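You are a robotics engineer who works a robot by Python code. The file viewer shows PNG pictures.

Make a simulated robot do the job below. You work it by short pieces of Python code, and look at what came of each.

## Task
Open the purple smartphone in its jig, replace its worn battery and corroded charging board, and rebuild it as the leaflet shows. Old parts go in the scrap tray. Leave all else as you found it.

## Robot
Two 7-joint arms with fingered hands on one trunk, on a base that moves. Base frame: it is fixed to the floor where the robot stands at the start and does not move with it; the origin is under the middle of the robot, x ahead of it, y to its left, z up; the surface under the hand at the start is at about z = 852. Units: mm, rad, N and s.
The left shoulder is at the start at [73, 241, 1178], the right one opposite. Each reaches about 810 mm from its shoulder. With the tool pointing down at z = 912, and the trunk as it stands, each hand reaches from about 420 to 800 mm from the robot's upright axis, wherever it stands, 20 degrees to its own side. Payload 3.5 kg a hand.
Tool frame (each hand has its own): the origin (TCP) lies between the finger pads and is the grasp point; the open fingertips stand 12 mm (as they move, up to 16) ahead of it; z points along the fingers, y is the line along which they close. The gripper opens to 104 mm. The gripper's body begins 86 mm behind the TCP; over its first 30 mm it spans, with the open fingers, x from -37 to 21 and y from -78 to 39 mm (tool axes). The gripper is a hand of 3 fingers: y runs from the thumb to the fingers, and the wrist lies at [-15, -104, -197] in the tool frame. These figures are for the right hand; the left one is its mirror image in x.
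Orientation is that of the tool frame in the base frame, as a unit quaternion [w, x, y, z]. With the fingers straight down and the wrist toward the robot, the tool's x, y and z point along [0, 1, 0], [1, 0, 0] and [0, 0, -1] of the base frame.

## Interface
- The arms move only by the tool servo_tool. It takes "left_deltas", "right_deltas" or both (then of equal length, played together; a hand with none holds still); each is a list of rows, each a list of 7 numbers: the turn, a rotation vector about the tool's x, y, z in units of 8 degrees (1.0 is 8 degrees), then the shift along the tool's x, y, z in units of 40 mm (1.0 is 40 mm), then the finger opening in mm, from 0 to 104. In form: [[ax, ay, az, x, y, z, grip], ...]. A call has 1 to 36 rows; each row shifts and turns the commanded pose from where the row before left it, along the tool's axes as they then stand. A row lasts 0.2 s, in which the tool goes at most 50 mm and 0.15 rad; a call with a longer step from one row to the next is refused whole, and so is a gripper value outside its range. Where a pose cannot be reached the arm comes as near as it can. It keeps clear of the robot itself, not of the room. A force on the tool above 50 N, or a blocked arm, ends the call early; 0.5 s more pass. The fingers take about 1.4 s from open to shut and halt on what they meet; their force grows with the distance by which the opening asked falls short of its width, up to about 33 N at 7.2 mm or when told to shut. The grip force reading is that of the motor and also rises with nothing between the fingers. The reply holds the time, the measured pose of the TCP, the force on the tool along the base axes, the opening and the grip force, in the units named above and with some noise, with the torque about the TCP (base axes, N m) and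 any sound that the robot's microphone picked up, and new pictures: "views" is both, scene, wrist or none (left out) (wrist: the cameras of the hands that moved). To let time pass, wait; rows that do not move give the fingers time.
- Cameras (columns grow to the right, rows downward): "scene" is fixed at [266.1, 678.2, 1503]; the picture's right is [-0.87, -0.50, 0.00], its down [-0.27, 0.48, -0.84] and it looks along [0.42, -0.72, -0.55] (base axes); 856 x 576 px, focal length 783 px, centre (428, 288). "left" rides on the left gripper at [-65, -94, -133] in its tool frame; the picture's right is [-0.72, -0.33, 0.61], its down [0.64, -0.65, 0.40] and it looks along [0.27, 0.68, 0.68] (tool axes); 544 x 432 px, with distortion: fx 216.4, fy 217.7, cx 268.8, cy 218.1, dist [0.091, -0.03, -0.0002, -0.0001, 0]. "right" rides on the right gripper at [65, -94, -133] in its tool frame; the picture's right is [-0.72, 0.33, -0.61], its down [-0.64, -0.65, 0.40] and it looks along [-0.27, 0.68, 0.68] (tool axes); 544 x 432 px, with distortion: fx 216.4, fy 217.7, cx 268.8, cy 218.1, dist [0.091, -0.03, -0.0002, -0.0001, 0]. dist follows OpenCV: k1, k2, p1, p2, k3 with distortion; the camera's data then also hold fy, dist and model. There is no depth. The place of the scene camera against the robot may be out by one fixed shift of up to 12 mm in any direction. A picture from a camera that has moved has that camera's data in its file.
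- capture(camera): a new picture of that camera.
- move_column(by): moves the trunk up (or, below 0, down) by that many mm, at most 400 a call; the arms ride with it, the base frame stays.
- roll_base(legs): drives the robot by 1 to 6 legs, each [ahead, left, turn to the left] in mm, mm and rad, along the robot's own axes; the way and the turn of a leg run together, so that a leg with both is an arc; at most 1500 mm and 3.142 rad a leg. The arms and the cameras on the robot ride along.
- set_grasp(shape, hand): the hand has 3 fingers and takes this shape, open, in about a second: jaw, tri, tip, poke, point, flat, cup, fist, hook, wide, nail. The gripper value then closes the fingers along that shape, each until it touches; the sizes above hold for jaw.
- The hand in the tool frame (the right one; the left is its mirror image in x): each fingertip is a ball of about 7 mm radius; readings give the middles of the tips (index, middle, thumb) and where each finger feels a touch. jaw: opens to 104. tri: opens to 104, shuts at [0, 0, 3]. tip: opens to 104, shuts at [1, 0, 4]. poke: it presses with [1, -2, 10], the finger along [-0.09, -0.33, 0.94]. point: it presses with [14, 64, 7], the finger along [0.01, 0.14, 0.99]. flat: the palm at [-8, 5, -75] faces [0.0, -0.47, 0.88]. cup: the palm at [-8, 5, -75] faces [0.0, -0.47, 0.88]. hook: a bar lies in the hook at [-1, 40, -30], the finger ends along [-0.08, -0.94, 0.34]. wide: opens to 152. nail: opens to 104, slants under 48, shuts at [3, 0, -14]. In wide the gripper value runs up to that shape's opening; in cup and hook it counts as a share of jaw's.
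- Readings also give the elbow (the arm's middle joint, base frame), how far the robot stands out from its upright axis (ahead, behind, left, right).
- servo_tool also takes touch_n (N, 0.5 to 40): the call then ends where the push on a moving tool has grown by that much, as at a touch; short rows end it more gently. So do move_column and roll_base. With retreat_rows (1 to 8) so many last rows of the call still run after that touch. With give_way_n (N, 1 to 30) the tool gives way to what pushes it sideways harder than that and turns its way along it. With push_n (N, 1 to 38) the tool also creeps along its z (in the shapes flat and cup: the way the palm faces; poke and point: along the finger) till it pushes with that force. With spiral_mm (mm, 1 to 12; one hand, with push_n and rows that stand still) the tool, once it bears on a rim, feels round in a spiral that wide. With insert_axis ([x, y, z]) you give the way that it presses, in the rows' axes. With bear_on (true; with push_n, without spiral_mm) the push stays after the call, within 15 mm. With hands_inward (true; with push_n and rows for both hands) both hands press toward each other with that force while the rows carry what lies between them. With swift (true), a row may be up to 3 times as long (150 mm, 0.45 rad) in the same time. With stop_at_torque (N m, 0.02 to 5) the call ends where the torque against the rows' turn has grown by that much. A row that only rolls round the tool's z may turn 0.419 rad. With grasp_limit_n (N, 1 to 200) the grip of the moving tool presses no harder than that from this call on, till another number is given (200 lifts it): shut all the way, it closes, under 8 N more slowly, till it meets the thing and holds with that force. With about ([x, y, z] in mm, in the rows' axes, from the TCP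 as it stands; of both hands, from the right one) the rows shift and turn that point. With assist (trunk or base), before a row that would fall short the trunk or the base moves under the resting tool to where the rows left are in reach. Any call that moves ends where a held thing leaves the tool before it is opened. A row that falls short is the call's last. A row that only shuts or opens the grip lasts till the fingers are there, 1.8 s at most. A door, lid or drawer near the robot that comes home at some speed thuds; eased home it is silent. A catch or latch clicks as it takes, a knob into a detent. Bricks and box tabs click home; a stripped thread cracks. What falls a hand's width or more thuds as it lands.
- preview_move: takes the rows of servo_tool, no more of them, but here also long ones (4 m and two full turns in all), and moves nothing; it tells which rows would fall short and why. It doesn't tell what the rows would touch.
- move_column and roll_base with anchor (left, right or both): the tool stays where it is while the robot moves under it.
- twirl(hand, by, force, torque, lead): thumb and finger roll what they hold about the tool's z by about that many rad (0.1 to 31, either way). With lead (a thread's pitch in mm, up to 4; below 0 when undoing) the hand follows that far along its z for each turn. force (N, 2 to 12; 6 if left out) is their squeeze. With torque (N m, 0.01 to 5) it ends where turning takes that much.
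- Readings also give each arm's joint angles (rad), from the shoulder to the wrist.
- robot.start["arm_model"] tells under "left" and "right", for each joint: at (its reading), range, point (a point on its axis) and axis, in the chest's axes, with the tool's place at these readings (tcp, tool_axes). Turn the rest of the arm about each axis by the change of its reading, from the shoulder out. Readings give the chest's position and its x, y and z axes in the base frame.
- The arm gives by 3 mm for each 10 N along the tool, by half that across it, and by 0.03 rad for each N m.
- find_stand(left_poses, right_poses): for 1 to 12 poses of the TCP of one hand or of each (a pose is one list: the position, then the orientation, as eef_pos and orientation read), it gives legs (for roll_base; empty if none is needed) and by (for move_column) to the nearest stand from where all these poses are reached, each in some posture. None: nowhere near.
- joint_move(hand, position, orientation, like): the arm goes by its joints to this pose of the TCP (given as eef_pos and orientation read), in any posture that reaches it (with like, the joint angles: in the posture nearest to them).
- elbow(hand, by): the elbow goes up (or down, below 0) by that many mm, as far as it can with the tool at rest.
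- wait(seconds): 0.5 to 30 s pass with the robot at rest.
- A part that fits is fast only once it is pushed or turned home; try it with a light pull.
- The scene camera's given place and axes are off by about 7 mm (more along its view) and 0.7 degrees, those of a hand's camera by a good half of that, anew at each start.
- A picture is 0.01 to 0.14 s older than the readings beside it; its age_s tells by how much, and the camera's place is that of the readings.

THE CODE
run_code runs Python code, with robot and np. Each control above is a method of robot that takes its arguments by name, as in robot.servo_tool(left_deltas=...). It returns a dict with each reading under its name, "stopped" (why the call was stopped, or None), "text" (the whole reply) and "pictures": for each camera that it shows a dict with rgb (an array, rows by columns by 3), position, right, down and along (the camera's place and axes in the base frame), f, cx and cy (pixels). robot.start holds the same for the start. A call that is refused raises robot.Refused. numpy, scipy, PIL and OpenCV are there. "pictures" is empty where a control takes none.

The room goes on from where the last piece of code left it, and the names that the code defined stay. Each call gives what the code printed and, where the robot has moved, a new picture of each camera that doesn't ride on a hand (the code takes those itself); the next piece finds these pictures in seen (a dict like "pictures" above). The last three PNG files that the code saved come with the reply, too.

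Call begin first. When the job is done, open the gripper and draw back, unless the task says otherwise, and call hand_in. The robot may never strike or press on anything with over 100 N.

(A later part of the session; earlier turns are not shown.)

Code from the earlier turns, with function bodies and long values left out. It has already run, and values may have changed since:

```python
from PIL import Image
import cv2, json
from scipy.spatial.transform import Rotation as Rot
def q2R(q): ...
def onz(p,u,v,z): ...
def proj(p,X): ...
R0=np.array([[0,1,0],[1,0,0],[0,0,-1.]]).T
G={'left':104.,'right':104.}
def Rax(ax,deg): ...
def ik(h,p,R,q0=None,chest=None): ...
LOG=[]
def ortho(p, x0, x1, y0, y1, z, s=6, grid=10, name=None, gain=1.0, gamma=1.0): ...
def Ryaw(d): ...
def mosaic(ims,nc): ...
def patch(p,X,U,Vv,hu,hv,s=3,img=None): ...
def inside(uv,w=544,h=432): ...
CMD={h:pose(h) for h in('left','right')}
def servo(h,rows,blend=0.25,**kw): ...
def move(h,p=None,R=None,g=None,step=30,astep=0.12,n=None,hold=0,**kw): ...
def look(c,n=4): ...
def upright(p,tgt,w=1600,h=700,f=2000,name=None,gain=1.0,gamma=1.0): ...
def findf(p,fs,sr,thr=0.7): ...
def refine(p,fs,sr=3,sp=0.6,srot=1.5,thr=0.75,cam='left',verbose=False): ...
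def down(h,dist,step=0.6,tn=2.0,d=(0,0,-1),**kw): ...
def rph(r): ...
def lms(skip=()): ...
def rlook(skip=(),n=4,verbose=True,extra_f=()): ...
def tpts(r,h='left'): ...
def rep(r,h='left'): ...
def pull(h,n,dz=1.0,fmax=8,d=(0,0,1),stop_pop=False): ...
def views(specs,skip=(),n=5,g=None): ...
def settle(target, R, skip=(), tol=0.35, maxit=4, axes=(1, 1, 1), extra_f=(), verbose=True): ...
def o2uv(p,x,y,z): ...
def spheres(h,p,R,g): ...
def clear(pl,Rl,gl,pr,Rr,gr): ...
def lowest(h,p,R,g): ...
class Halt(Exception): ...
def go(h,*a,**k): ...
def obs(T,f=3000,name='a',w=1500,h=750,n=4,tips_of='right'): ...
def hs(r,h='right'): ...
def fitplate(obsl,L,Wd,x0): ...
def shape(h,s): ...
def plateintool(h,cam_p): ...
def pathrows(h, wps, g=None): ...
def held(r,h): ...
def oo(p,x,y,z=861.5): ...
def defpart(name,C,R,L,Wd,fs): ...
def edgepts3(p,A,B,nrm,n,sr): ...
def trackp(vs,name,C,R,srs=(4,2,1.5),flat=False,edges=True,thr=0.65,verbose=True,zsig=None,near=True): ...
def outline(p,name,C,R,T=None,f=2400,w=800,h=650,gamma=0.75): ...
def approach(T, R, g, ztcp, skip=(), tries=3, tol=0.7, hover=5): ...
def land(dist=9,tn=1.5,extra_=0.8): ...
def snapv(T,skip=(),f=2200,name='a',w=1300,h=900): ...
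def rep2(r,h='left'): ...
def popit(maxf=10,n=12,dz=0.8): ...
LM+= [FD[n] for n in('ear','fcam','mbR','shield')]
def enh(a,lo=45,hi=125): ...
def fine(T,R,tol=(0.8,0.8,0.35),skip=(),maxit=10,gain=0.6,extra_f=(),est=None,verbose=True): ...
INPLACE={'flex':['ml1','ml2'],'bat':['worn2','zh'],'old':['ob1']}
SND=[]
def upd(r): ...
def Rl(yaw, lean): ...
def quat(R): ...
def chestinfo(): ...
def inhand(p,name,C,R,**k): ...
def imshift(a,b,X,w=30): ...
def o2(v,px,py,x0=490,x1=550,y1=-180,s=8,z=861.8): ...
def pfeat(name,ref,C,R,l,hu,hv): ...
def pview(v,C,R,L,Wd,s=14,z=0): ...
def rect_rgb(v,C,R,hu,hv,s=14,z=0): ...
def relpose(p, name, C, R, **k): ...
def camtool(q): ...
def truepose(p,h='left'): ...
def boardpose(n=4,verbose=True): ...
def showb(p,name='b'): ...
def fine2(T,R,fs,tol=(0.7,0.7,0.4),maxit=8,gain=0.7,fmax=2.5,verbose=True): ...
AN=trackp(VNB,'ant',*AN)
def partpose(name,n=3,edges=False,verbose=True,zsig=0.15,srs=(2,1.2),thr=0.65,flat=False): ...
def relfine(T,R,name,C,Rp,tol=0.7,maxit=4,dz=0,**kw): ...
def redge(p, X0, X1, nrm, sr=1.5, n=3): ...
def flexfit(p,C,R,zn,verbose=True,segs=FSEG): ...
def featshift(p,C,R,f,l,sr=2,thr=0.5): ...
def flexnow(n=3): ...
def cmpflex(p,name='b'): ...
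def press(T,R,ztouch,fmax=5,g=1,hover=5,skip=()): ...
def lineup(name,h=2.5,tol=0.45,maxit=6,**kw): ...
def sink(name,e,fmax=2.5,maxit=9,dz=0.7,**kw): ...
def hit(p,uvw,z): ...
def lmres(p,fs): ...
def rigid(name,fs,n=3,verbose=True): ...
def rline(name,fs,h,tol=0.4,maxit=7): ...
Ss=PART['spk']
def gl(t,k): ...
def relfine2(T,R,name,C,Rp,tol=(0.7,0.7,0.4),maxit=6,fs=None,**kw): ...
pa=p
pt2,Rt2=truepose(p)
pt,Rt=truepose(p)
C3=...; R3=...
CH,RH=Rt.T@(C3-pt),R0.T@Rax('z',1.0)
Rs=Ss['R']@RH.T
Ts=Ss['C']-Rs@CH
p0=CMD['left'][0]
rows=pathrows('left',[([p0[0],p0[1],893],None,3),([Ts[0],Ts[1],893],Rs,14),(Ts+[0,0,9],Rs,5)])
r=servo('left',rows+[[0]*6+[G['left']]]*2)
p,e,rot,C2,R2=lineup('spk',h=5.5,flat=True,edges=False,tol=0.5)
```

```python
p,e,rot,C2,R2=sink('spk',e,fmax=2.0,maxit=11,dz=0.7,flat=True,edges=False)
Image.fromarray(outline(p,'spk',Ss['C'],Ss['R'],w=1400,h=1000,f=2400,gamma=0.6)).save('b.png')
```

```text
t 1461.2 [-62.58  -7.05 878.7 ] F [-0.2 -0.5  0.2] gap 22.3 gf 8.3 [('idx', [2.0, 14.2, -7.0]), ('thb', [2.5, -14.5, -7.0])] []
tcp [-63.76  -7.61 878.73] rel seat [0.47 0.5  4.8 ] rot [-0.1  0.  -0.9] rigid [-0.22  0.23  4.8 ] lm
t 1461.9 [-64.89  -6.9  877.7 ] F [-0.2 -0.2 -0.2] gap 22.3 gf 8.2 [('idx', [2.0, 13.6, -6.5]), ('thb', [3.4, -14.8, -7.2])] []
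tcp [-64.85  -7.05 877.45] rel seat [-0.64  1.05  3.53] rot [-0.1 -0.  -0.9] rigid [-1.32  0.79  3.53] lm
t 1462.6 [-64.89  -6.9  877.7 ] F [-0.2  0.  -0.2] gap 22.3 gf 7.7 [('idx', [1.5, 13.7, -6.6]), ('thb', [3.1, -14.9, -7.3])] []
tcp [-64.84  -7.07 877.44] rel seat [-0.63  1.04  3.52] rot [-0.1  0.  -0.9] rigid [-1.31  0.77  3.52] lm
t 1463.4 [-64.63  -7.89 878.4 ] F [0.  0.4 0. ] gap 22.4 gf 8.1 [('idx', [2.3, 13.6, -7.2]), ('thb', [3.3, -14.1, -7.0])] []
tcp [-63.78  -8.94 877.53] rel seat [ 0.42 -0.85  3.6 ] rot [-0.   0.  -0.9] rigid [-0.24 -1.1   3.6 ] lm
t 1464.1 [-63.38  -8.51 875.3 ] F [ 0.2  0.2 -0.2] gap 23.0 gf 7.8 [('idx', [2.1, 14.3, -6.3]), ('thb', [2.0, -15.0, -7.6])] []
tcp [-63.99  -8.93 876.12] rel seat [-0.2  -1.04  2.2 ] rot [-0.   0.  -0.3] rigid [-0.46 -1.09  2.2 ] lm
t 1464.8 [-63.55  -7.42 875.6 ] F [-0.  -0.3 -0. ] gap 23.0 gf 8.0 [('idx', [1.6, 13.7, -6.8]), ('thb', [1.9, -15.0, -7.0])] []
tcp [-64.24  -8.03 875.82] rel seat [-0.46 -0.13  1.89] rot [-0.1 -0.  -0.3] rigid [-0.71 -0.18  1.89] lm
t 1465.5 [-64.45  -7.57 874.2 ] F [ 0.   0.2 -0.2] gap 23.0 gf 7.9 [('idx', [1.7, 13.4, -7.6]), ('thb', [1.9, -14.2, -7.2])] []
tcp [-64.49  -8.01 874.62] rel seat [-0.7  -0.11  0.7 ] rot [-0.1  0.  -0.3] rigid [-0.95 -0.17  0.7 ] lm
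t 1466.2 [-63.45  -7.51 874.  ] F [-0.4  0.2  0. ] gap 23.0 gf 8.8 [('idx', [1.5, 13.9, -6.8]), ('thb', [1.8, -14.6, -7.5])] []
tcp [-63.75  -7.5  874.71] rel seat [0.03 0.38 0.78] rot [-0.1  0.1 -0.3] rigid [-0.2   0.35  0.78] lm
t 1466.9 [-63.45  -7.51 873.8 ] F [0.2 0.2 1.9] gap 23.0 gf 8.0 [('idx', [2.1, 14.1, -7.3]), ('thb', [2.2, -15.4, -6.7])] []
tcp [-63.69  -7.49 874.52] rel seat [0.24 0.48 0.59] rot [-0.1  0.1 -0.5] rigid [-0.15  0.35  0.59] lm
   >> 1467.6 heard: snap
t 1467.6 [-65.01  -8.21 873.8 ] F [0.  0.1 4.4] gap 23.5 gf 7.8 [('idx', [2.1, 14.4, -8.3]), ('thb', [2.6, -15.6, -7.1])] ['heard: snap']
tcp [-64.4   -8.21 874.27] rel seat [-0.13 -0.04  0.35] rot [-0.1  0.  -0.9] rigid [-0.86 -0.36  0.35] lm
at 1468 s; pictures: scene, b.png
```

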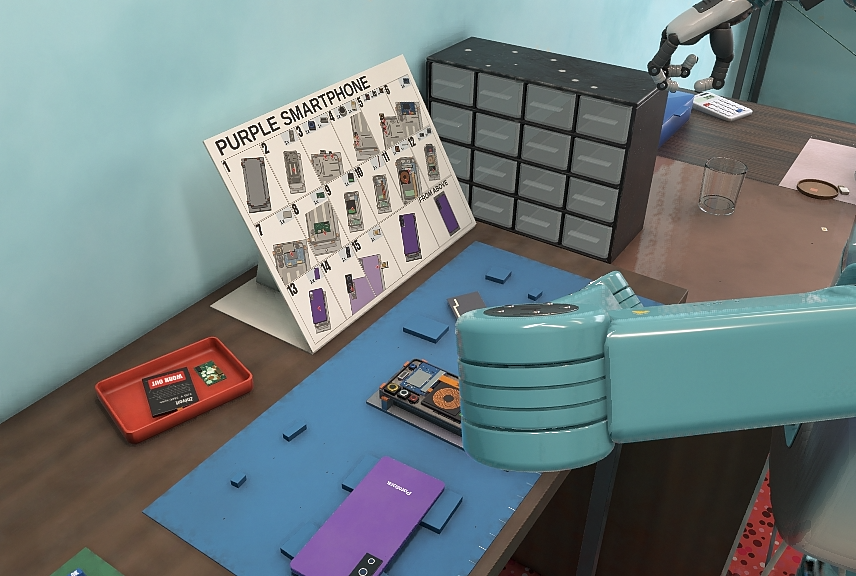

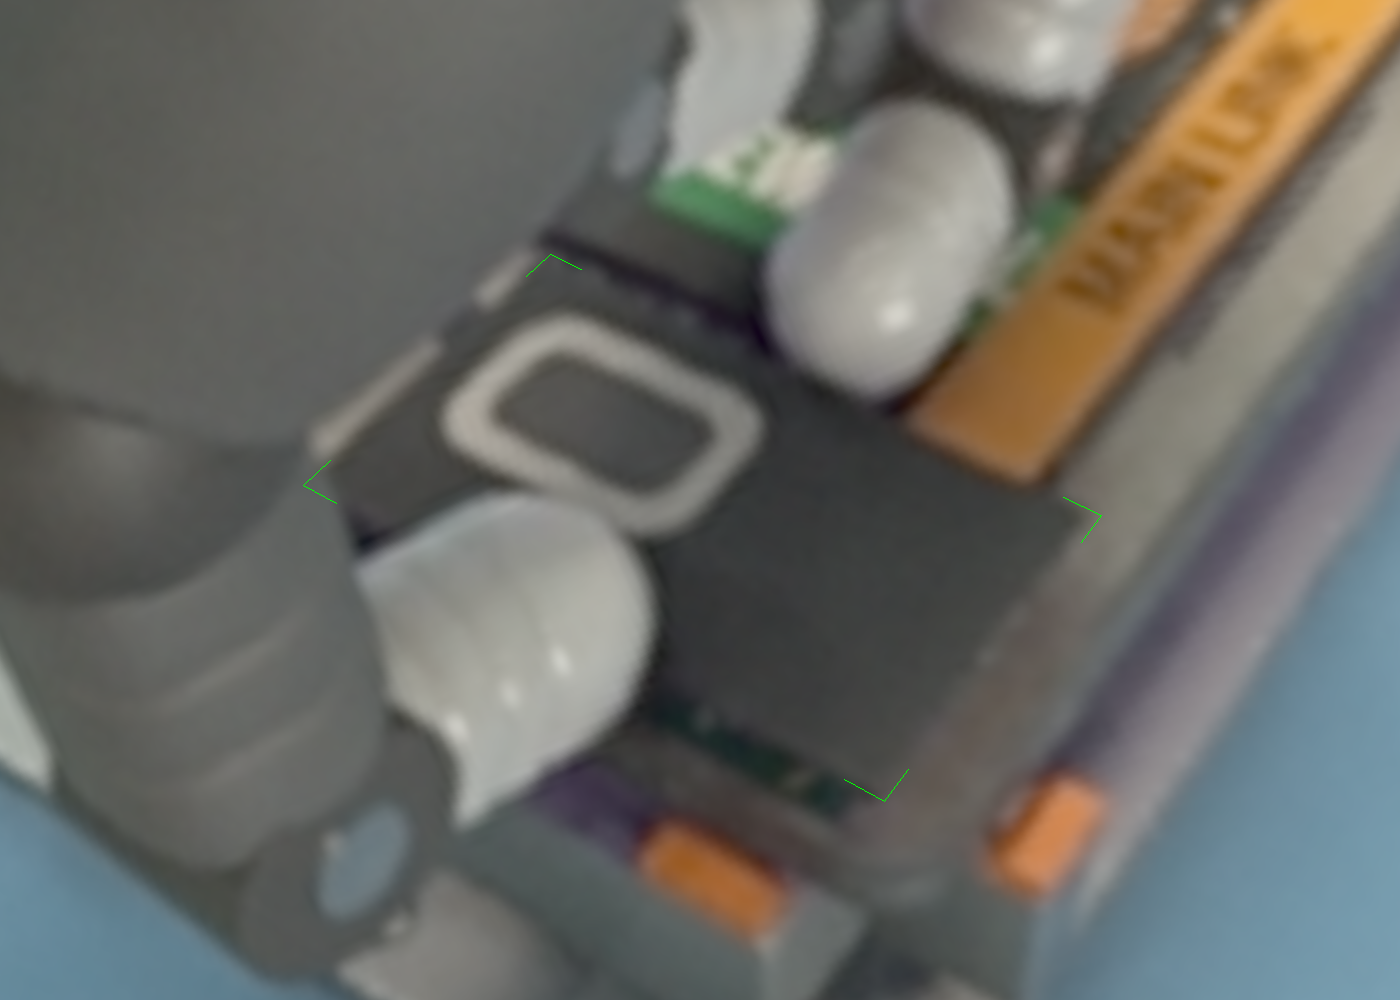

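```python
r=move('left',g=29.5,hold=3,blend=0); rep2(r)
r=move('left',CMD['left'][0]+[0,0,6],step=1.2,hold=2,blend=0); rep2(r)
r=move('left',CMD['left'][0]+[0,0,30],step=8,hold=1); rep2(r)
vs=views([(Ss['C'],-10,0,0,915,0.45,0),(Ss['C'],-55,0,0,915,0.45,0)])
C2,R2=trackp(vs,'spk',Ss['C'],Ss['R'],srs=(1.5,1.2),near=False)
ims=[outline(v,'spk',Ss['C'],Ss['R'],w=900,h=700,f=2200) for v in vs]
Ca=np.array([665.0,-134.9,861.7]); print(type(AN), AN if not isinstance(AN,dict) else {k:v for k,v in AN.items() if k in('C','R','L','W')})
va=views([(Ca,0,0,0,910,0.45,0),(Ca,45,0,0,910,0.45,0)],g=40); print(['d' in v for v in va])
ims+=[upright(v,Ca,w=900,h=700,f=1600,gamma=0.7)['rgb'] for v in va]
Image.fromarray(mosaic(ims,2)).save('b.png'); print(SND[-2:])
```

```text
t 1469.4 [-65.11  -8.22 873.8 ] F [0.  0.1 0.2] gap 28.6 gf 0.2 [] []
t 1470.9 [-65.3   -8.33 877.  ] F [-0.1 -0.3  0.2] gap 28.8 gf 0.0 [] []
t 1472.1 [-63.63  -7.72 907.4 ] F [-0.9  0.6 -0.6] gap 28.8 gf 0.1 [] []
spk C [514.87  58.86 883.28] rel seat [-0.25  0.31  0.95] rot [-1.52  0.65 -1.4 ] nf 2 [0.97 0.98] ne 38 med 0.98
<class 'tuple'> (array([ 664.99, -134.85,  861.83]), array([[ 0.68, -0.73,  0.01],
       [ 0.72,  0.68,  0.11],
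       [-0.09, -0.07,  0.99]]))
[True, True]
[(1424.1, 'heard: snap'), (1467.6, 'heard: snap')]
at 1483 s; pictures: scene, b.png
```

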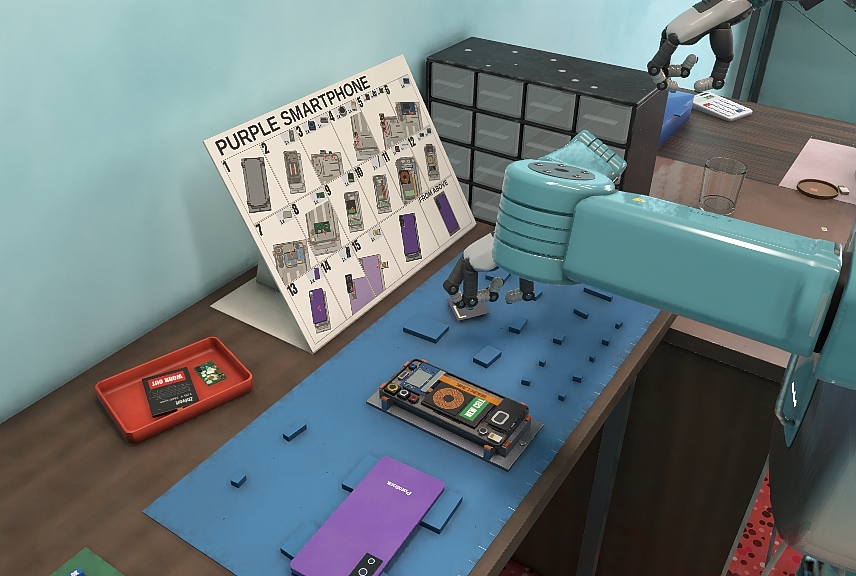

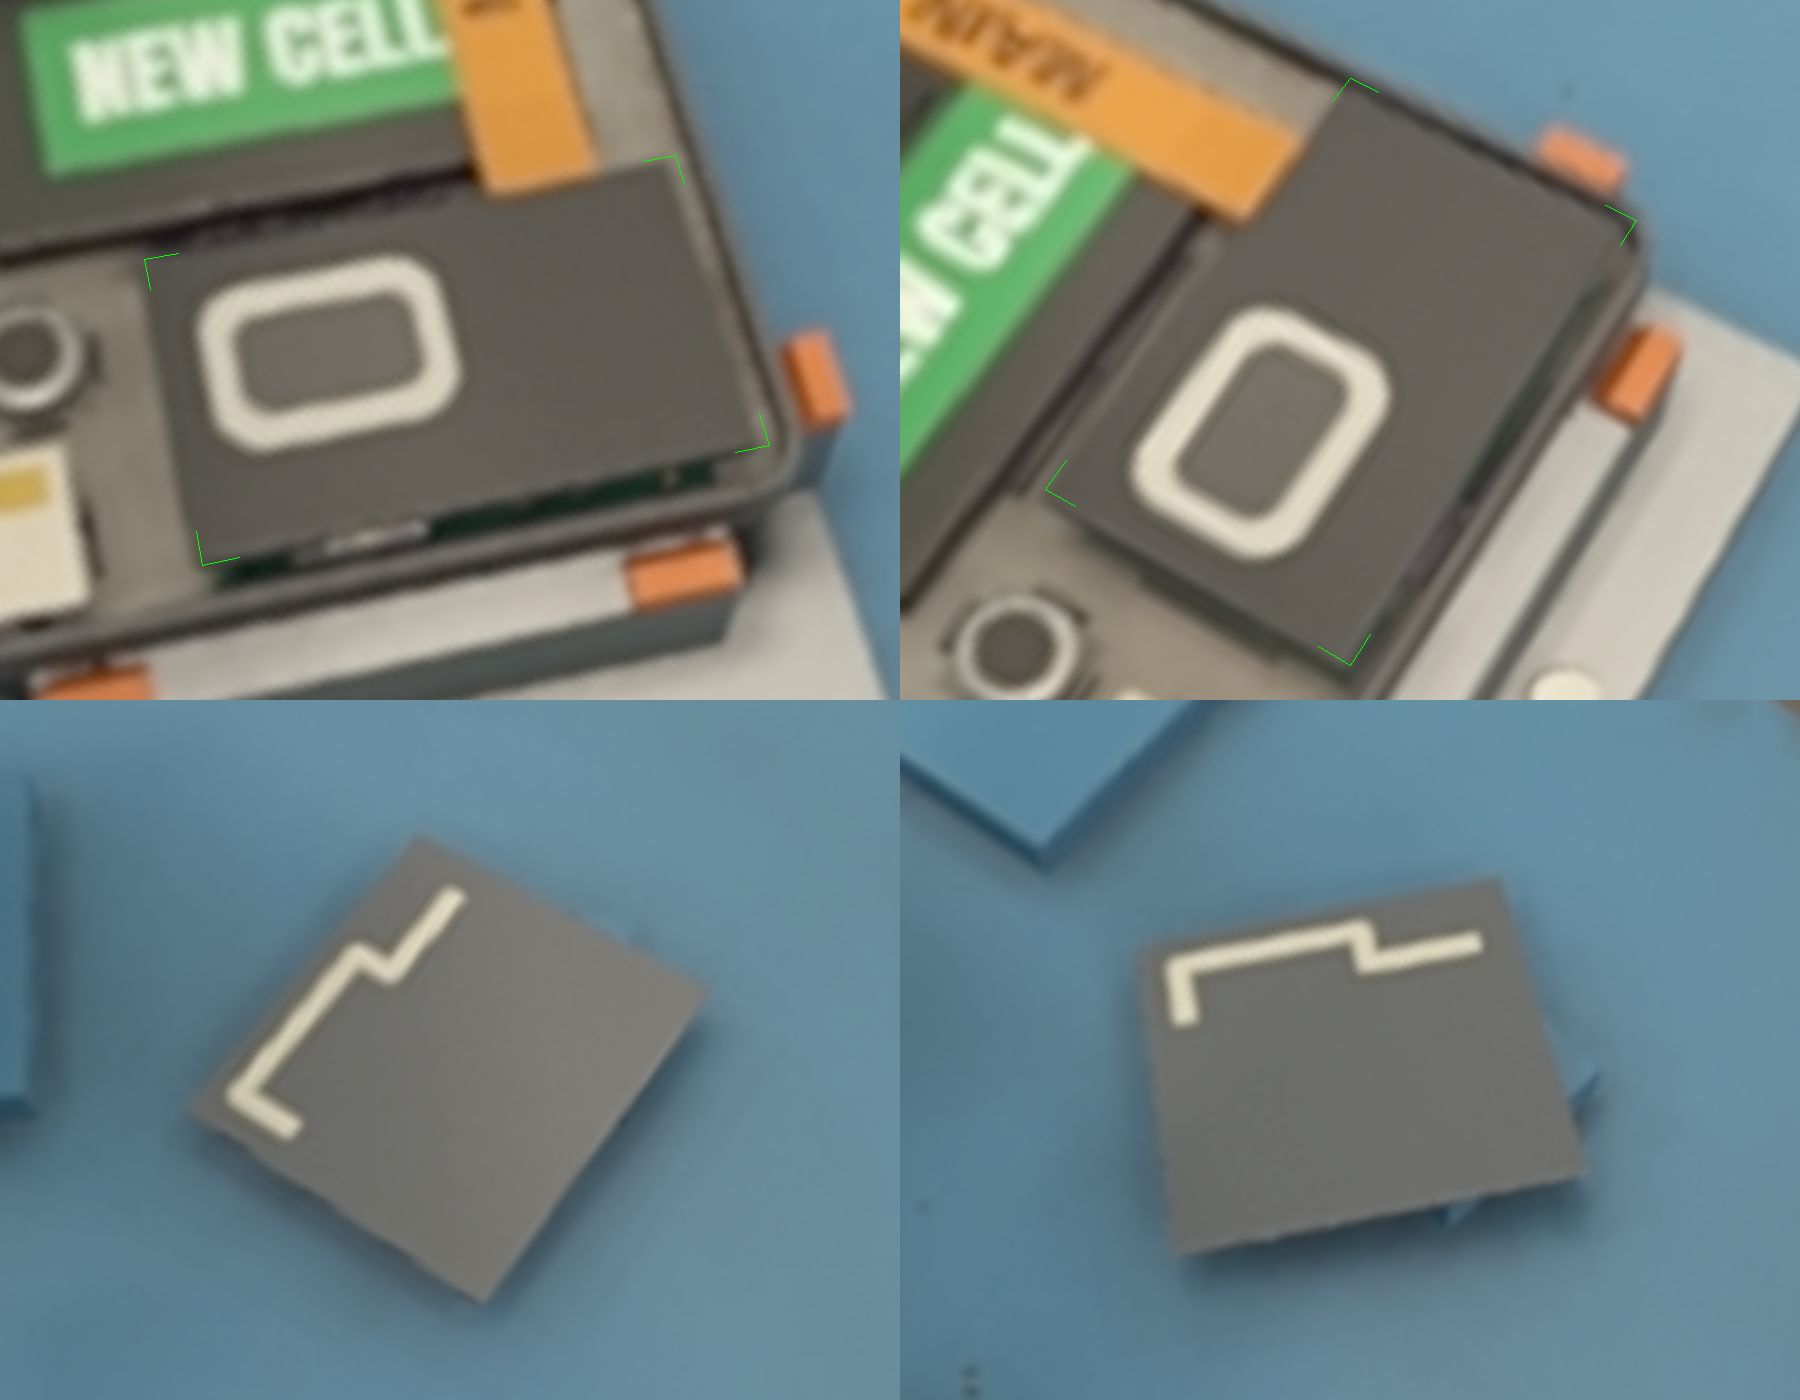

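```python
C2,R2=trackp(vs,'spk',Ss['C'],Ss['R'],srs=(1.5,1.2),edges=False,flat=True,zsig=5)
f=Ss['fs'][0][0]; print([ (proj(v,f['X'])-uv).round(2) for v in vs for _,uv,_ in findf(v,[f],3,0.7)])
Ca,Ra=trackp(va,'ant',AN[0],AN[1],srs=(3,2,1.2))
for a,b in[(1,1),(1,-1),(-1,-1),(-1,1)]: print(a,b,Ca+Ra@[a*47.4/2,b*50.7/2,0])
# history of antenna grips
k=0
for i,t in enumerate(LOG):
    try:
        pos=np.array(eval(gl(t,'left_eef_pos'))); gap=float(gl(t,'left_finger_gap')); ff=float(gl(t,'left_finger_force')); tt=float(gl(t,'time_s'))
    except Exception: continue
    tl=[l for l in t.split('\n') if 'touch' in l and l.startswith('left')]
    if tt<683 and 36<gap<56 and ff>2 and tl:
        q=eval(gl(t,'left_orientation')); print(i,tt,pos,round(np.degrees(Rot.from_matrix(q2R(q)@R0.T).as_rotvec()[2])),gl(t,'left_shape'),gap,ff,gl(t,'left_mean force'),tl[0].split(':',1)[1],gl(t,'heard')); k+=1
        if k>70: break
```

```text
spk C [515.23  58.52 882.23] rel seat [ 0.13 -0.   -0.1 ] rot [-0.    0.   -0.18] nf 2 [0.98 0.98] ne 0 med 0.18
[array([0.08, 0.04]), array([ 0.22, -0.02])]
ant C [ 664.68 -134.79  861.84] rel seat [  41.64 -182.67  -20.63] rot [-4.63  6.45 49.79] nf 4 [0.99 0.99 0.99 0.99] ne 88 med 0.44
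1 1 [ 662.64 -100.47  857.14]
1 -1 [ 699.37 -135.18  861.21]
-1 -1 [ 666.71 -169.11  866.54]
-1 1 [ 629.98 -134.4   862.47]
224 362.1 [634.   44.2 873.1] -4 nail 42.1 5.2 [-0.39, 0.37, 3.13]  [[0.0, 24.0, -8.9], -, [-1.9, -23.6, -7.8]] None
225 363.2 [634.   44.2 873.1] -4 nail 42.1 5.2 [-0.25, 0.73, 2.92]  [[-0.6, 23.5, -9.0], -, [-1.7, -24.3, -8.2]] None
226 363.9 [633.9  44.3 873.3] -4 nail 41.8 5.2 [-0.06, 0.3, 0.36]  [[0.2, 23.5, -9.0], -, [-2.1, -24.2, -7.9]] None
227 365.0 [634.9  43.2 873.1] -4 nail 40.7 7.1 [-0.69, 1.41, -1.14]  [[-0.3, 24.0, -7.7], -, [-1.9, -24.0, -6.7]] None
228 365.8 [634.6  43.4 873.5] -4 nail 40.7 5.0 [1.37, 1.52, -1.82]  [[0.2, 23.8, -7.3], -, [0.9, -24.2, -6.2]] None
229 366.5 [635.3  43.7 874.3] -4 nail 40.8 4.6 [0.06, 0.8, -3.98]  [[0.6, 24.2, -6.9], -, [1.4, -23.6, -7.3]] None
266 413.8 [623.5  50.4 875.8] -95 nail 43.6 10.1 [-0.11, 0.96, 0.39]  [[3.7, 25.8, -7.1], -, [3.2, -25.5, -5.4]] None
267 414.5 [623.2  50.5 878.3] -95 nail 43.6 10.2 [-0.08, -0.13, -0.42]  [[4.6, 26.8, -6.8], -, [3.2, -25.3, -6.7]] None
268 415.2 [624.5  50.1 876.8] -95 nail 43.6 10.3 [0.01, 0.07, 0.13]  [[4.0, 26.1, -6.8], -, [2.1, -25.1, -5.6]] None
269 415.9 [624.2  49.6 877.9] -95 nail 43.6 10.0 [-0.15, -0.45, 0.28]  [[4.1, 26.0, -7.2], -, [3.2, -24.5, -5.6]] None
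270 416.6 [623.7  50.4 879.8] -95 nail 43.6 10.1 [-0.38, 0.21, -0.06]  [[3.9, 26.5, -7.0], -, [2.9, -24.6, -6.7]] None
271 417.3 [623.   50.  880.5] -95 nail 43.6 10.0 [0.0, 0.05, -0.05]  [[4.7, 26.4, -7.0], -, [3.1, -24.6, -5.8]] None
272 418.8 [624.4  49.7 888.2] -95 nail 43.6 10.7 [-0.31, -0.19, -0.19]  [[4.3, 26.4, -7.2], -, [2.7, -25.1, -5.8]] None
273 420.5 [624.9  51.6 899.9] -95 nail 43.8 10.3 [0.23, -0.18, 0.04]  [[4.0, 26.0, -6.8], -, [3.1, -24.5, -6.7]] None
274 422.9 [625.   51.7 899.6] -95 nail 46.0 9.9 None  [[4.7, 26.9, -7.5], -, [2.4, -23.9, -7.3]] None
275 424.8 [615.  -20.3 897.4] -70 nail 46.0 10.3 None  [[4.4, 26.9, -7.3], -, [3.0, -24.6, -7.3]] None
395 663.3 [ 662.3 -129.1  851.7] -43 nail 42.7 5.3 [-1.32, 0.84, 2.24]  [[1.3, 26.3, -8.4], -, [-2.0, -25.0, -8.0]] None
396 664.2 [ 662.3 -128.9  851.8] -43 nail 42.7 6.0 [0.07, 0.42, 0.41]  [[-0.3, 26.1, -8.7], -, [-1.1, -24.9, -8.0]] None
at 1483 s; pictures: none, as the robot has not moved
```

```python
go('left',[660,-125,925],Ryaw(0),step=20); go('left',[660,-125,925],Ryaw(-44),step=20,hold=1)
shape('left','jaw')
for g in (70,62,56,50,44,58):
    r=go('left',g=g,hold=4); print(g,r['left_finger_gap'],r['left_fingertips'])
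Rloc=Ryaw(-90); Rg=Ra@Rloc
print(ik('left',Ca+[0,0,8],Rg), np.degrees(Rot.from_matrix(Rg@R0.T).as_rotvec()))
p=rlook(); C2,R2=trackp(va+[p],'ant',Ca,Ra,srs=(2,1.2),near=False)
Image.fromarray(mosaic([outline(v,'ant',C2,R2,w=640,h=640,f=1500) for v in va+[p]],3)).save('b.png')
```

```text
70 70.5 [[-6.1, 41.5, 3.9], [10.9, 41.9, 4.3], [-0.5, -43.4, 3.3]]
62 62.5 [[-5.7, 37.9, 3.9], [11.0, 37.9, 4.0], [-0.2, -38.5, 2.2]]
56 55.7 [[-6.1, 34.7, 3.6], [10.5, 34.4, 4.3], [-0.5, -35.0, 3.1]]
50 50.2 [[-5.7, 31.6, 4.3], [10.7, 32.4, 4.2], [-0.6, -32.4, 3.2]]
44 44.3 [[-5.8, 29.4, 4.1], [10.9, 29.3, 4.8], [0.2, -29.8, 3.7]]
58 55.6 [[-6.3, 36.0, 4.1], [10.8, 36.1, 3.9], [0.2, -36.5, 3.0]]
(array([ 1.6 ,  0.29, -1.83,  1.37,  1.26, -0.55,  0.54]), 0.0012385792964885486) [ -7.9   -1.93 -43.57]
['13', 'p13', 'p14'] d [ 0.74  0.41 -0.15  0.8  -0.81  1.34] rms 0.06863918270621354
ant C [ 664.43 -135.03  862.14] rel seat [  41.41 -182.92  -20.33] rot [-4.39  5.97 49.89] nf 6 [0.99 0.99 0.99 0.99 0.99 0.99] ne 76 med 0.46
at 1497 s; pictures: scene, b.png
```

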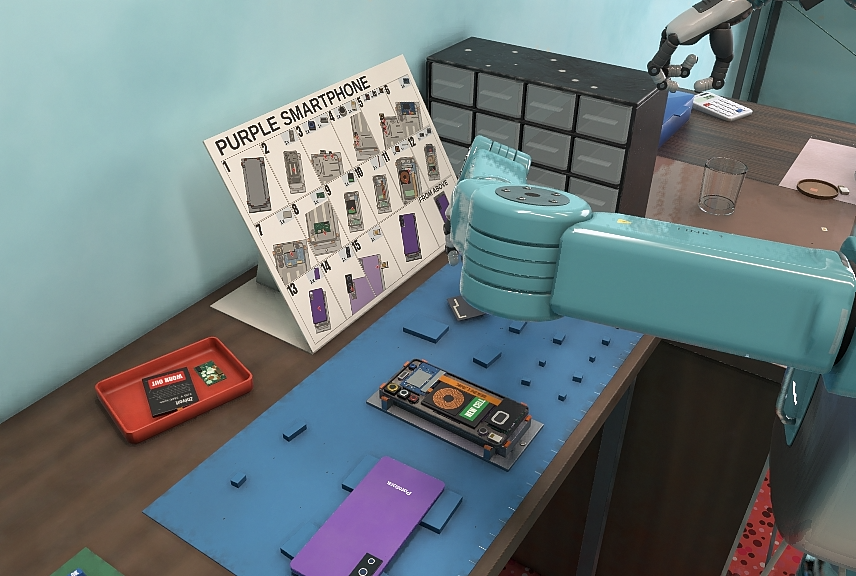

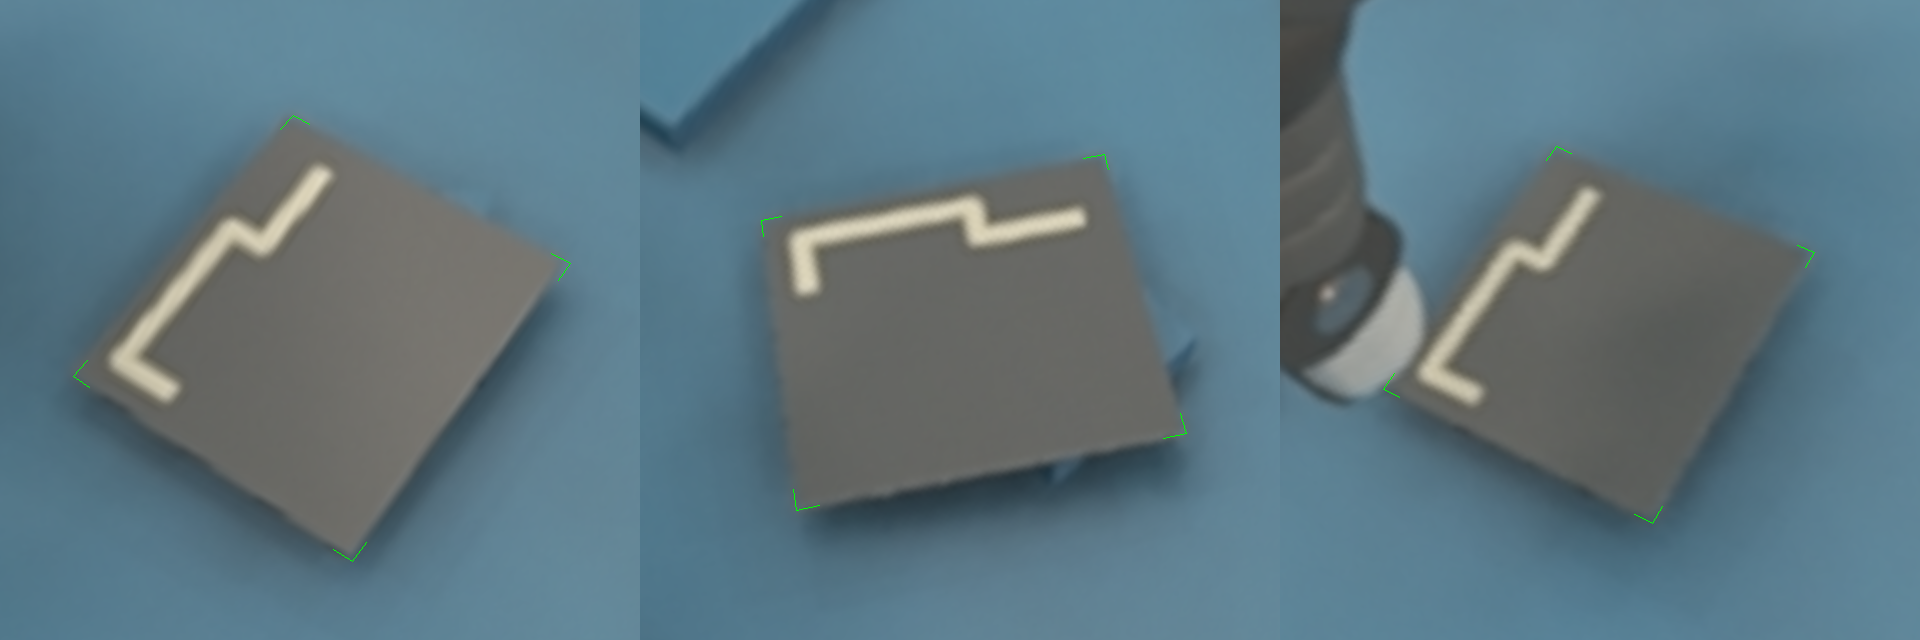

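```python
Ca,Ra=C2.copy(),R2.copy(); Rg=Ra@Rloc
CHa=np.array([10.5,-0.2,5.8]); T=Ca-Rg@CHa; up=-Rg[:,2]; print(T)
go('left',T+up*30,Rg,g=60,step=15,hold=1); go('left',T+up*9,step=6,hold=2)
def relfine3(T,R,name,C,Rp,tol=(0.7,0.7,0.4),maxit=6,**kw):
    for k in range(maxit+1):
        p=refine(look('left',3),lms(),sr=3); C2,R2=trackp([p],name,C,Rp,flat=True,verbose=False,**kw)
        pt,Rt=truepose(p); e=T-pt; el=R.T@e; print('  e',el,'shift',(C2-C)[:2],'lm' if 'd' in p else '--',np.degrees(Rot.from_matrix(R.T@Rt).as_rotvec()).round(1))
        if np.all(np.abs(el)<tol) or k==maxit: return p
        r=go('left',CMD['left'][0]+e*.7,hold=2,blend=0)
        if np.linalg.norm(r['left_mean force'])>1.5 or tpts(r): rep2(r); return p
p=relfine3(T+up*9,Rg,'ant',Ca,Ra,tol=(1,0.9,1),srs=(2.5,1.5),edges=False)
r=down('left',7.5,step=0.8,tn=1.0,d=-up,blend=0); rep2(r)
p=relfine3(T,Rg,'ant',Ca,Ra,tol=(1.0,0.7,0.4),srs=(2.5,1.5),edges=False)
Image.fromarray(outline(p,'ant',Ca,Ra,w=1200,h=900,f=1900)).save('b.png')
```

```text
[ 657.44 -141.96  869.  ]
  e [ 0.97 -0.21 -0.85] shift [-0.34 -0.04] -- [ 0.3  0.  -0.1]
t 1502.2 [  91.01 -198.64  871.8 ] F [-0.3  0.5  0.2] gap 58.9 gf 0.0 [] []
  e [-0.69  0.59  2.3 ] shift [-0.12  0.37] -- [ 0.2  0.1 -0.1]
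  e [ 0.75 -0.48  1.36] shift [-0.37 -0.03] -- [ 0.2  0.  -0. ]
  e [ 0.1  -0.62 -0.57] shift [ 0.16 -0.35] -- [ 0.3  0.1 -0.1]
  e [ 0.1  -0.59 -0.59] shift [ 0.1  -0.32] -- [ 0.3  0.1 -0.1]
  e [0.21 1.17 1.81] shift [1.35 0.25] -- [ 0.2  0.2 -0. ]
  e [ 1.11  0.58 -1.51] shift [-0.59 -0.2 ] -- [ 0.3  0.2 -0.1]
  e [-1.37 -0.33  0.2 ] shift [1.54 0.51] -- [ 0.3  0.2 -0.1]
at 1506 s; pictures: scene, b.png
```

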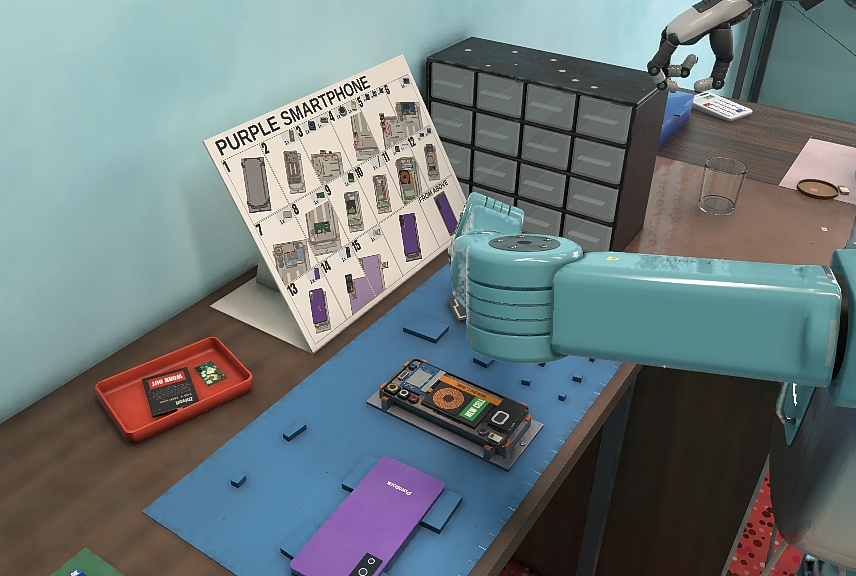

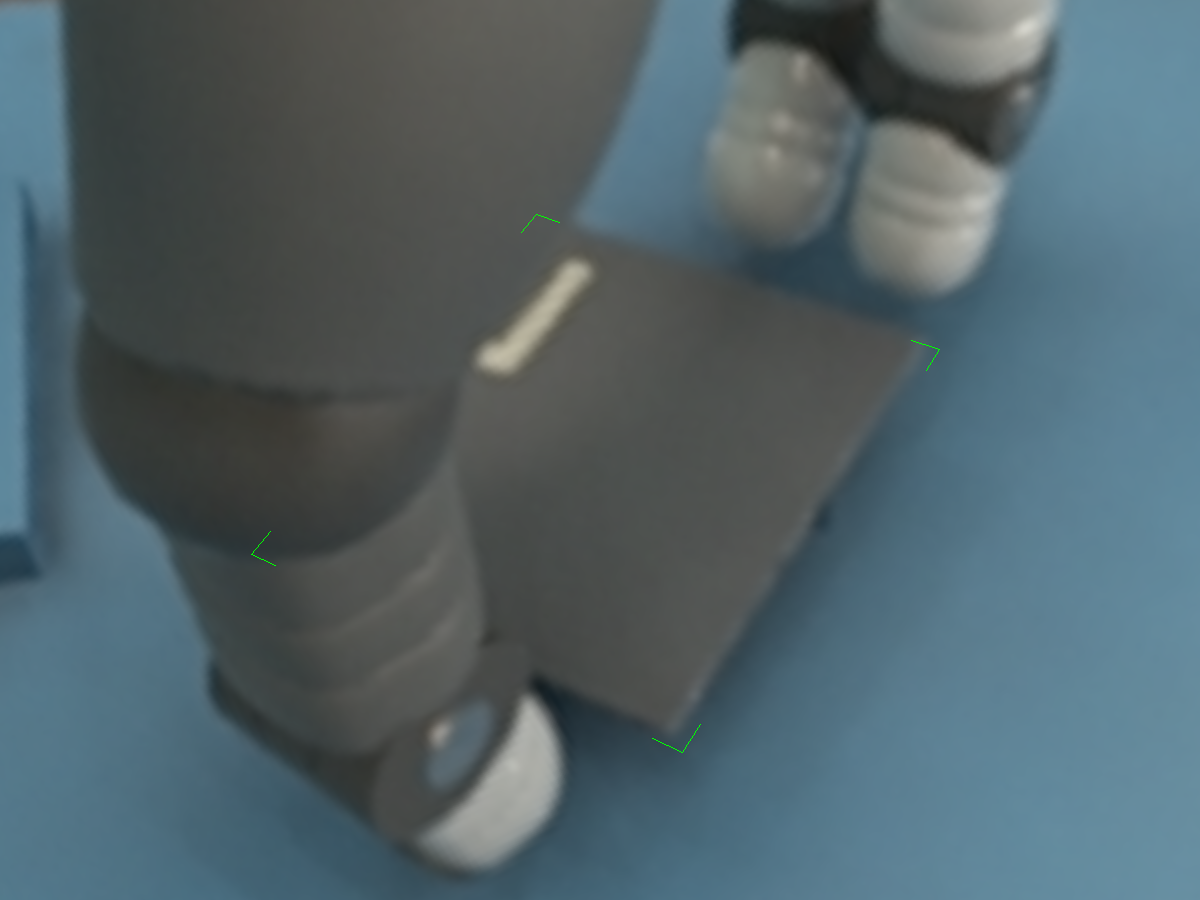

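```python
p=look('left',6)
Image.fromarray(cv2.resize(p['rgb'].astype(np.uint8),None,fx=2.5,fy=2.5,interpolation=cv2.INTER_CUBIC)).save('a.png')
ims=[ortho(v,560,800,-290,-20,860.7,s=3.5,gamma=0.75,grid=20) for v in (va[0],p)]
Image.fromarray(mosaic(ims,2)).save('b.png')
```

```text
at 1506 s; pictures: a.png, b.png
```

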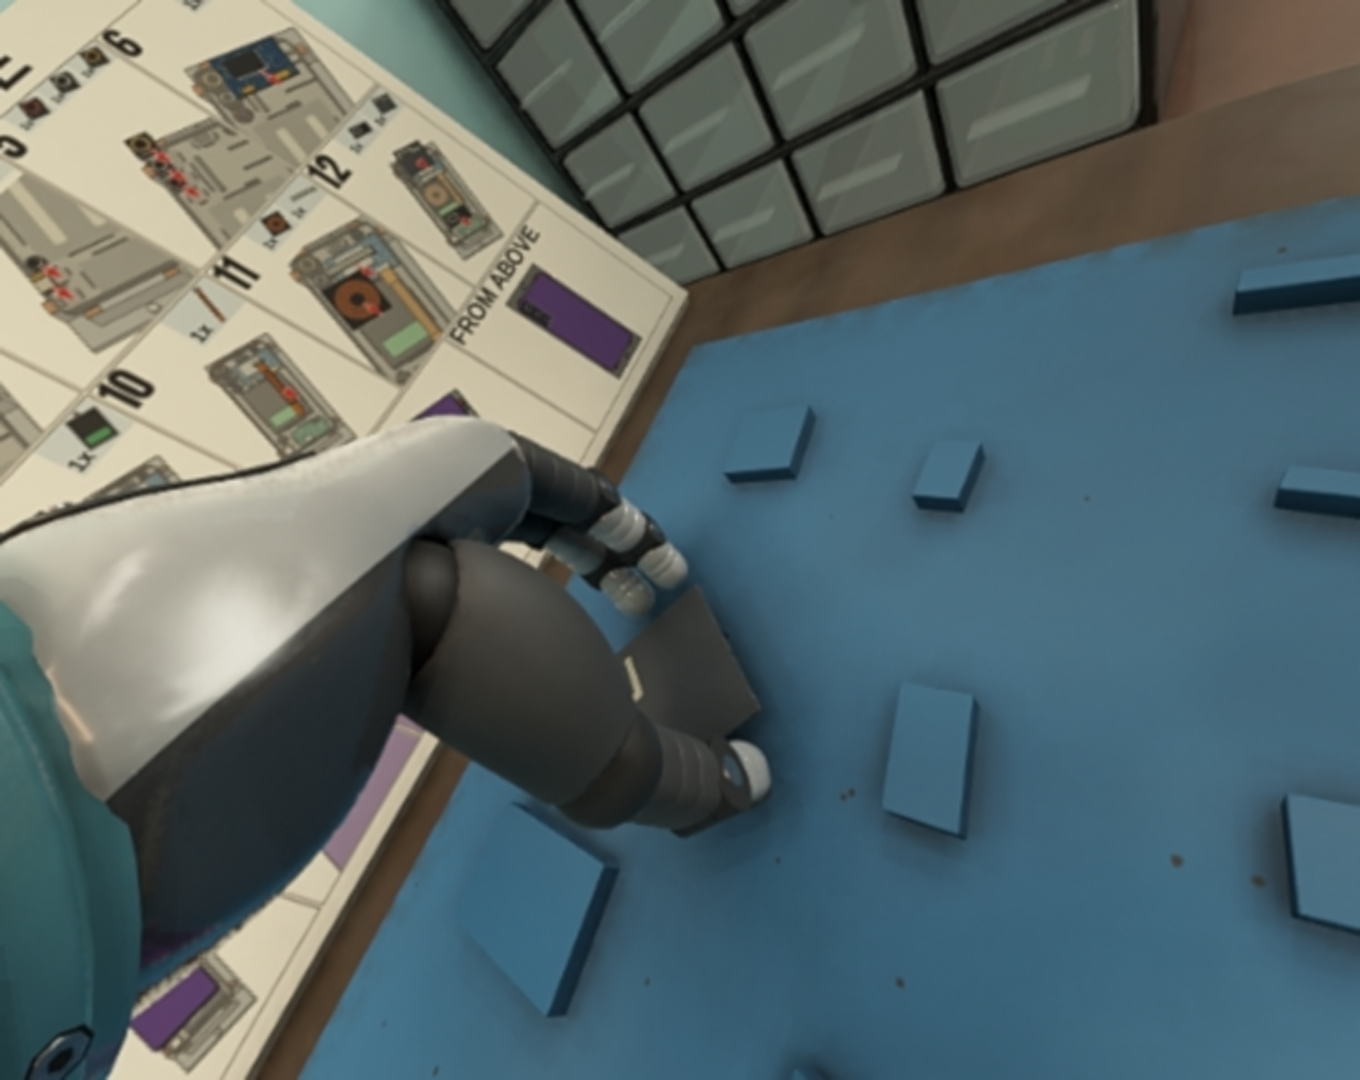

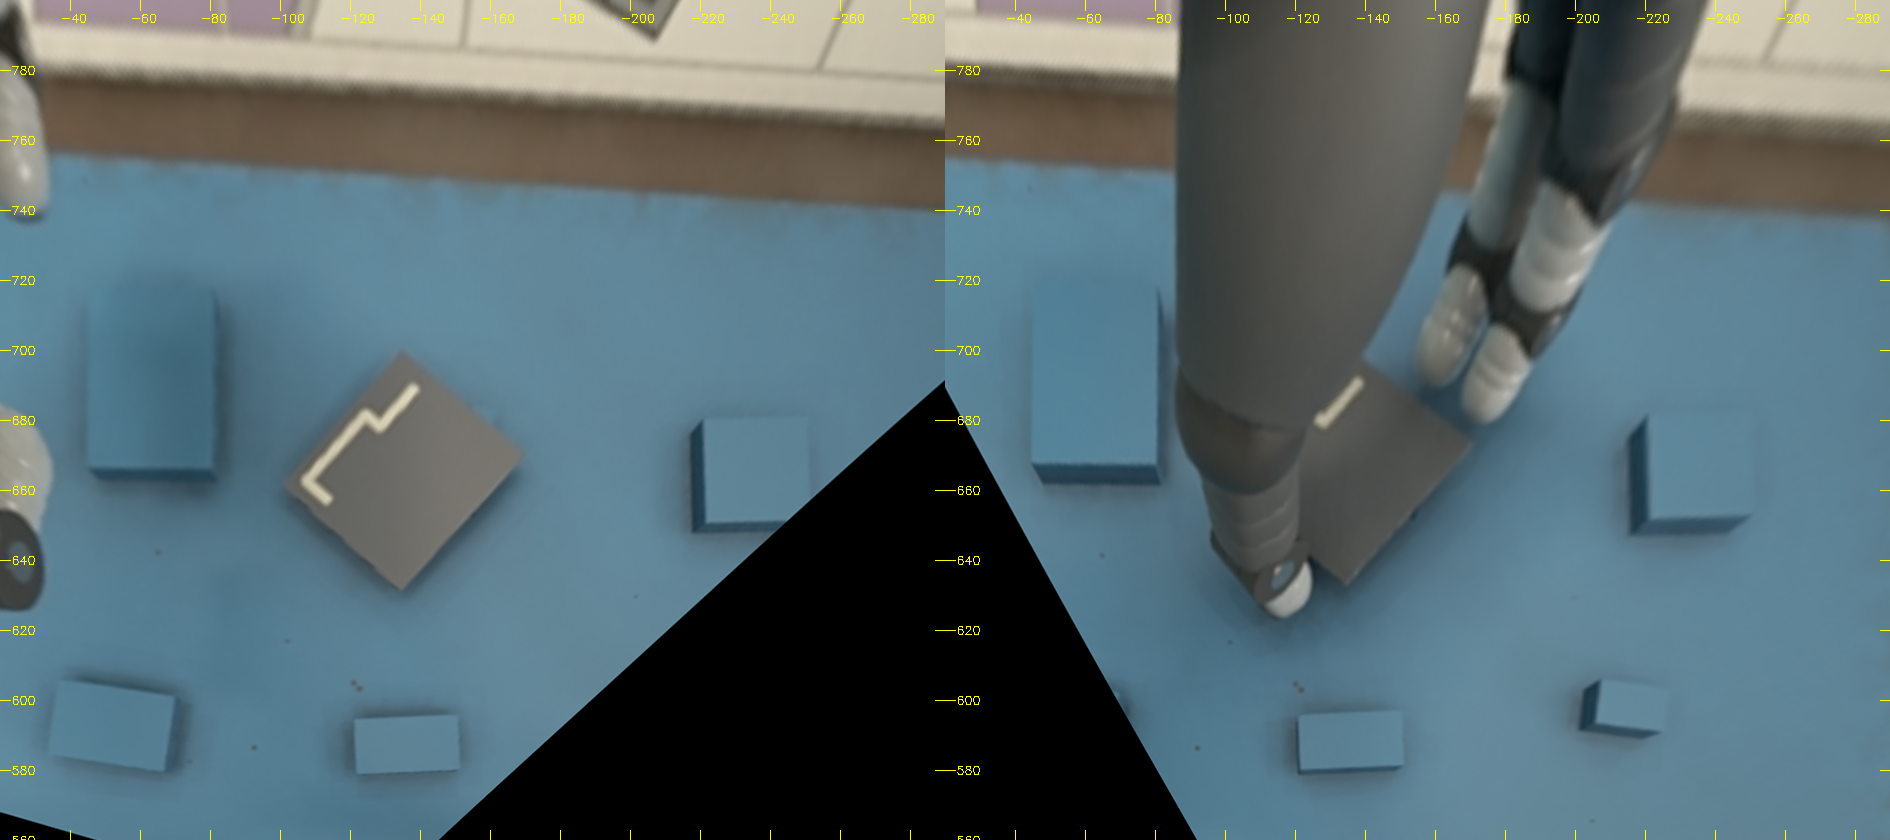

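```python
EX,EY=np.array([1.,0,0]),np.array([0,1.,0])
def mk(name,ref,X,U,Vv,hu,hv): X=np.array(X,float); return dict(name=name,refp=ref,X=X,uv=proj(ref,X),U=U,V=Vv,hu=hu,hv=hv)
v0=va[0]; LOC=[]
for nm,(x,y) in dict(s1=(604.3,-122),s2=(586.5,-92.5),s3=(642.3,-65),s4=(617,-102)).items():
    LOC.append(mk(nm,v0,onz(v0,*proj(v0,np.array([x,y,860.7])),852.5),EX,EY,4.5,4.5))
LOC.append(mk('restD',v0,[588,-136.3,860.7],EX,EY,10,18))
LOC.append(pfeat('antE',v0,Ca,Ra,Ra.T@(onz(v0,*proj(v0,np.array([686,-135,860.7])),860.4)-Ca)*[1,1,0],4,8))
f13=[f for f in LM if f['name']=='13'][0]
for i in range(-8,9):
    for j in range(-8,9):
        X=f13['X']+f13['U']*i*35+f13['V']*j*35
        if not(-340<X[1]<-130 and 875<X[2]<1000): continue
        f=mk('L%d_%d'%(i,j),v0,X,f13['U'],f13['V'],14,14)
        if inside(patch(v0,X,f['U'],f['V'],20,20,1)[1],544,432): LOC.append(f)
fd=findf(p,LOC,4,0.85); print([(f['name'],round(c,2)) for f,_,c in fd])
LOC=[f for f in LOC if not f['name'].startswith('L') or f['name'] in [g['name'] for g,_,_ in fd]]
q=refine(p,LOC,sr=4,verbose=True); lmres(q,LOC); pt,Rt=truepose(q); print(pt,Rg.T@(T-pt), Rt.T@(Ca-pt))
```

```text
[('s1', np.float32(0.96)), ('s2', np.float32(0.98)), ('s3', np.float32(0.97)), ('restD', np.float32(0.92)), ('antE', np.float32(0.98))]
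['s1', 's2', 's3', 's4', 'restD', 'antE'] d [ 0.99 -0.   -0.72 -0.46 -0.77 -0.15] rms 0.07688560066992359
  s1 [  37.73 -184.11  852.5 ] [0.08 0.07] 0.98
  s2 [  17.17 -154.54  852.5 ] [0.09 0.05] 0.99
  s3 [  73.51 -122.1   852.5 ] [ 0.04 -0.03] 0.96
  s4 [  49.62 -162.39  852.5 ] [-0.04 -0.17] 0.8
  restD [  20.82 -199.57  860.7 ] [-0.03  0.13] 0.92
  antE [ 118.74 -191.78  861.76] [-0.08 -0.13] 0.99
[ 657.32 -141.4   868.96] [-0.33  0.47  0.03] [10.15  0.32  5.87]
at 1506 s; pictures: none, as the robot has not moved
```

```python
r=move('left',g=35,hold=3,blend=0,grasp_limit_n=6); rep2(r); print(r['left_fingertips'])
p=refine(look('left',6),LOC[:5],sr=4,verbose=True); pt,Rt=truepose(p); print(pt,Rt.T@(Ca-pt))
C2,R2=trackp([p],'ant',Ca,Ra,srs=(2,1.2),flat=True,edges=True); print(C2-Ca, Rt.T@(C2-pt))
Image.fromarray(outline(p,'ant',Ca,Ra,w=1200,h=900,f=1900,gamma=0.6)).save('b.png')
```

```text
t 1508.0 [  90.07 -201.21  869.7 ] F [ 1.  -0.1 -0. ] gap 43.4 gf 6.3 [('idx', [-6.2, 21.6, 4.2]), ('mid', [7.1, 30.3, 11.1]), ('thb', [4.3, -28.2, 11.1])] []
[[-6.0, 26.9, 2.9], [11.1, 31.3, 4.2], [0.0, -25.4, 3.6]]
['s1', 's2', 's3', 's4', 'restD'] d [ 0.86  0.28 -0.92  0.35 -0.9  -0.03] rms 0.08553557082075161
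[ 657.45 -142.07  868.75] [10.53 -0.22  5.57]
ant C [ 663.85 -134.5   862.14] rel seat [  40.79 -182.43  -20.33] rot [-4.39  5.97 47.35] nf 0 [] ne 16 med 0.2
[-0.58  0.53 -0.  ] [10.51 -1.01  5.51]
at 1508 s; pictures: scene, b.png
```

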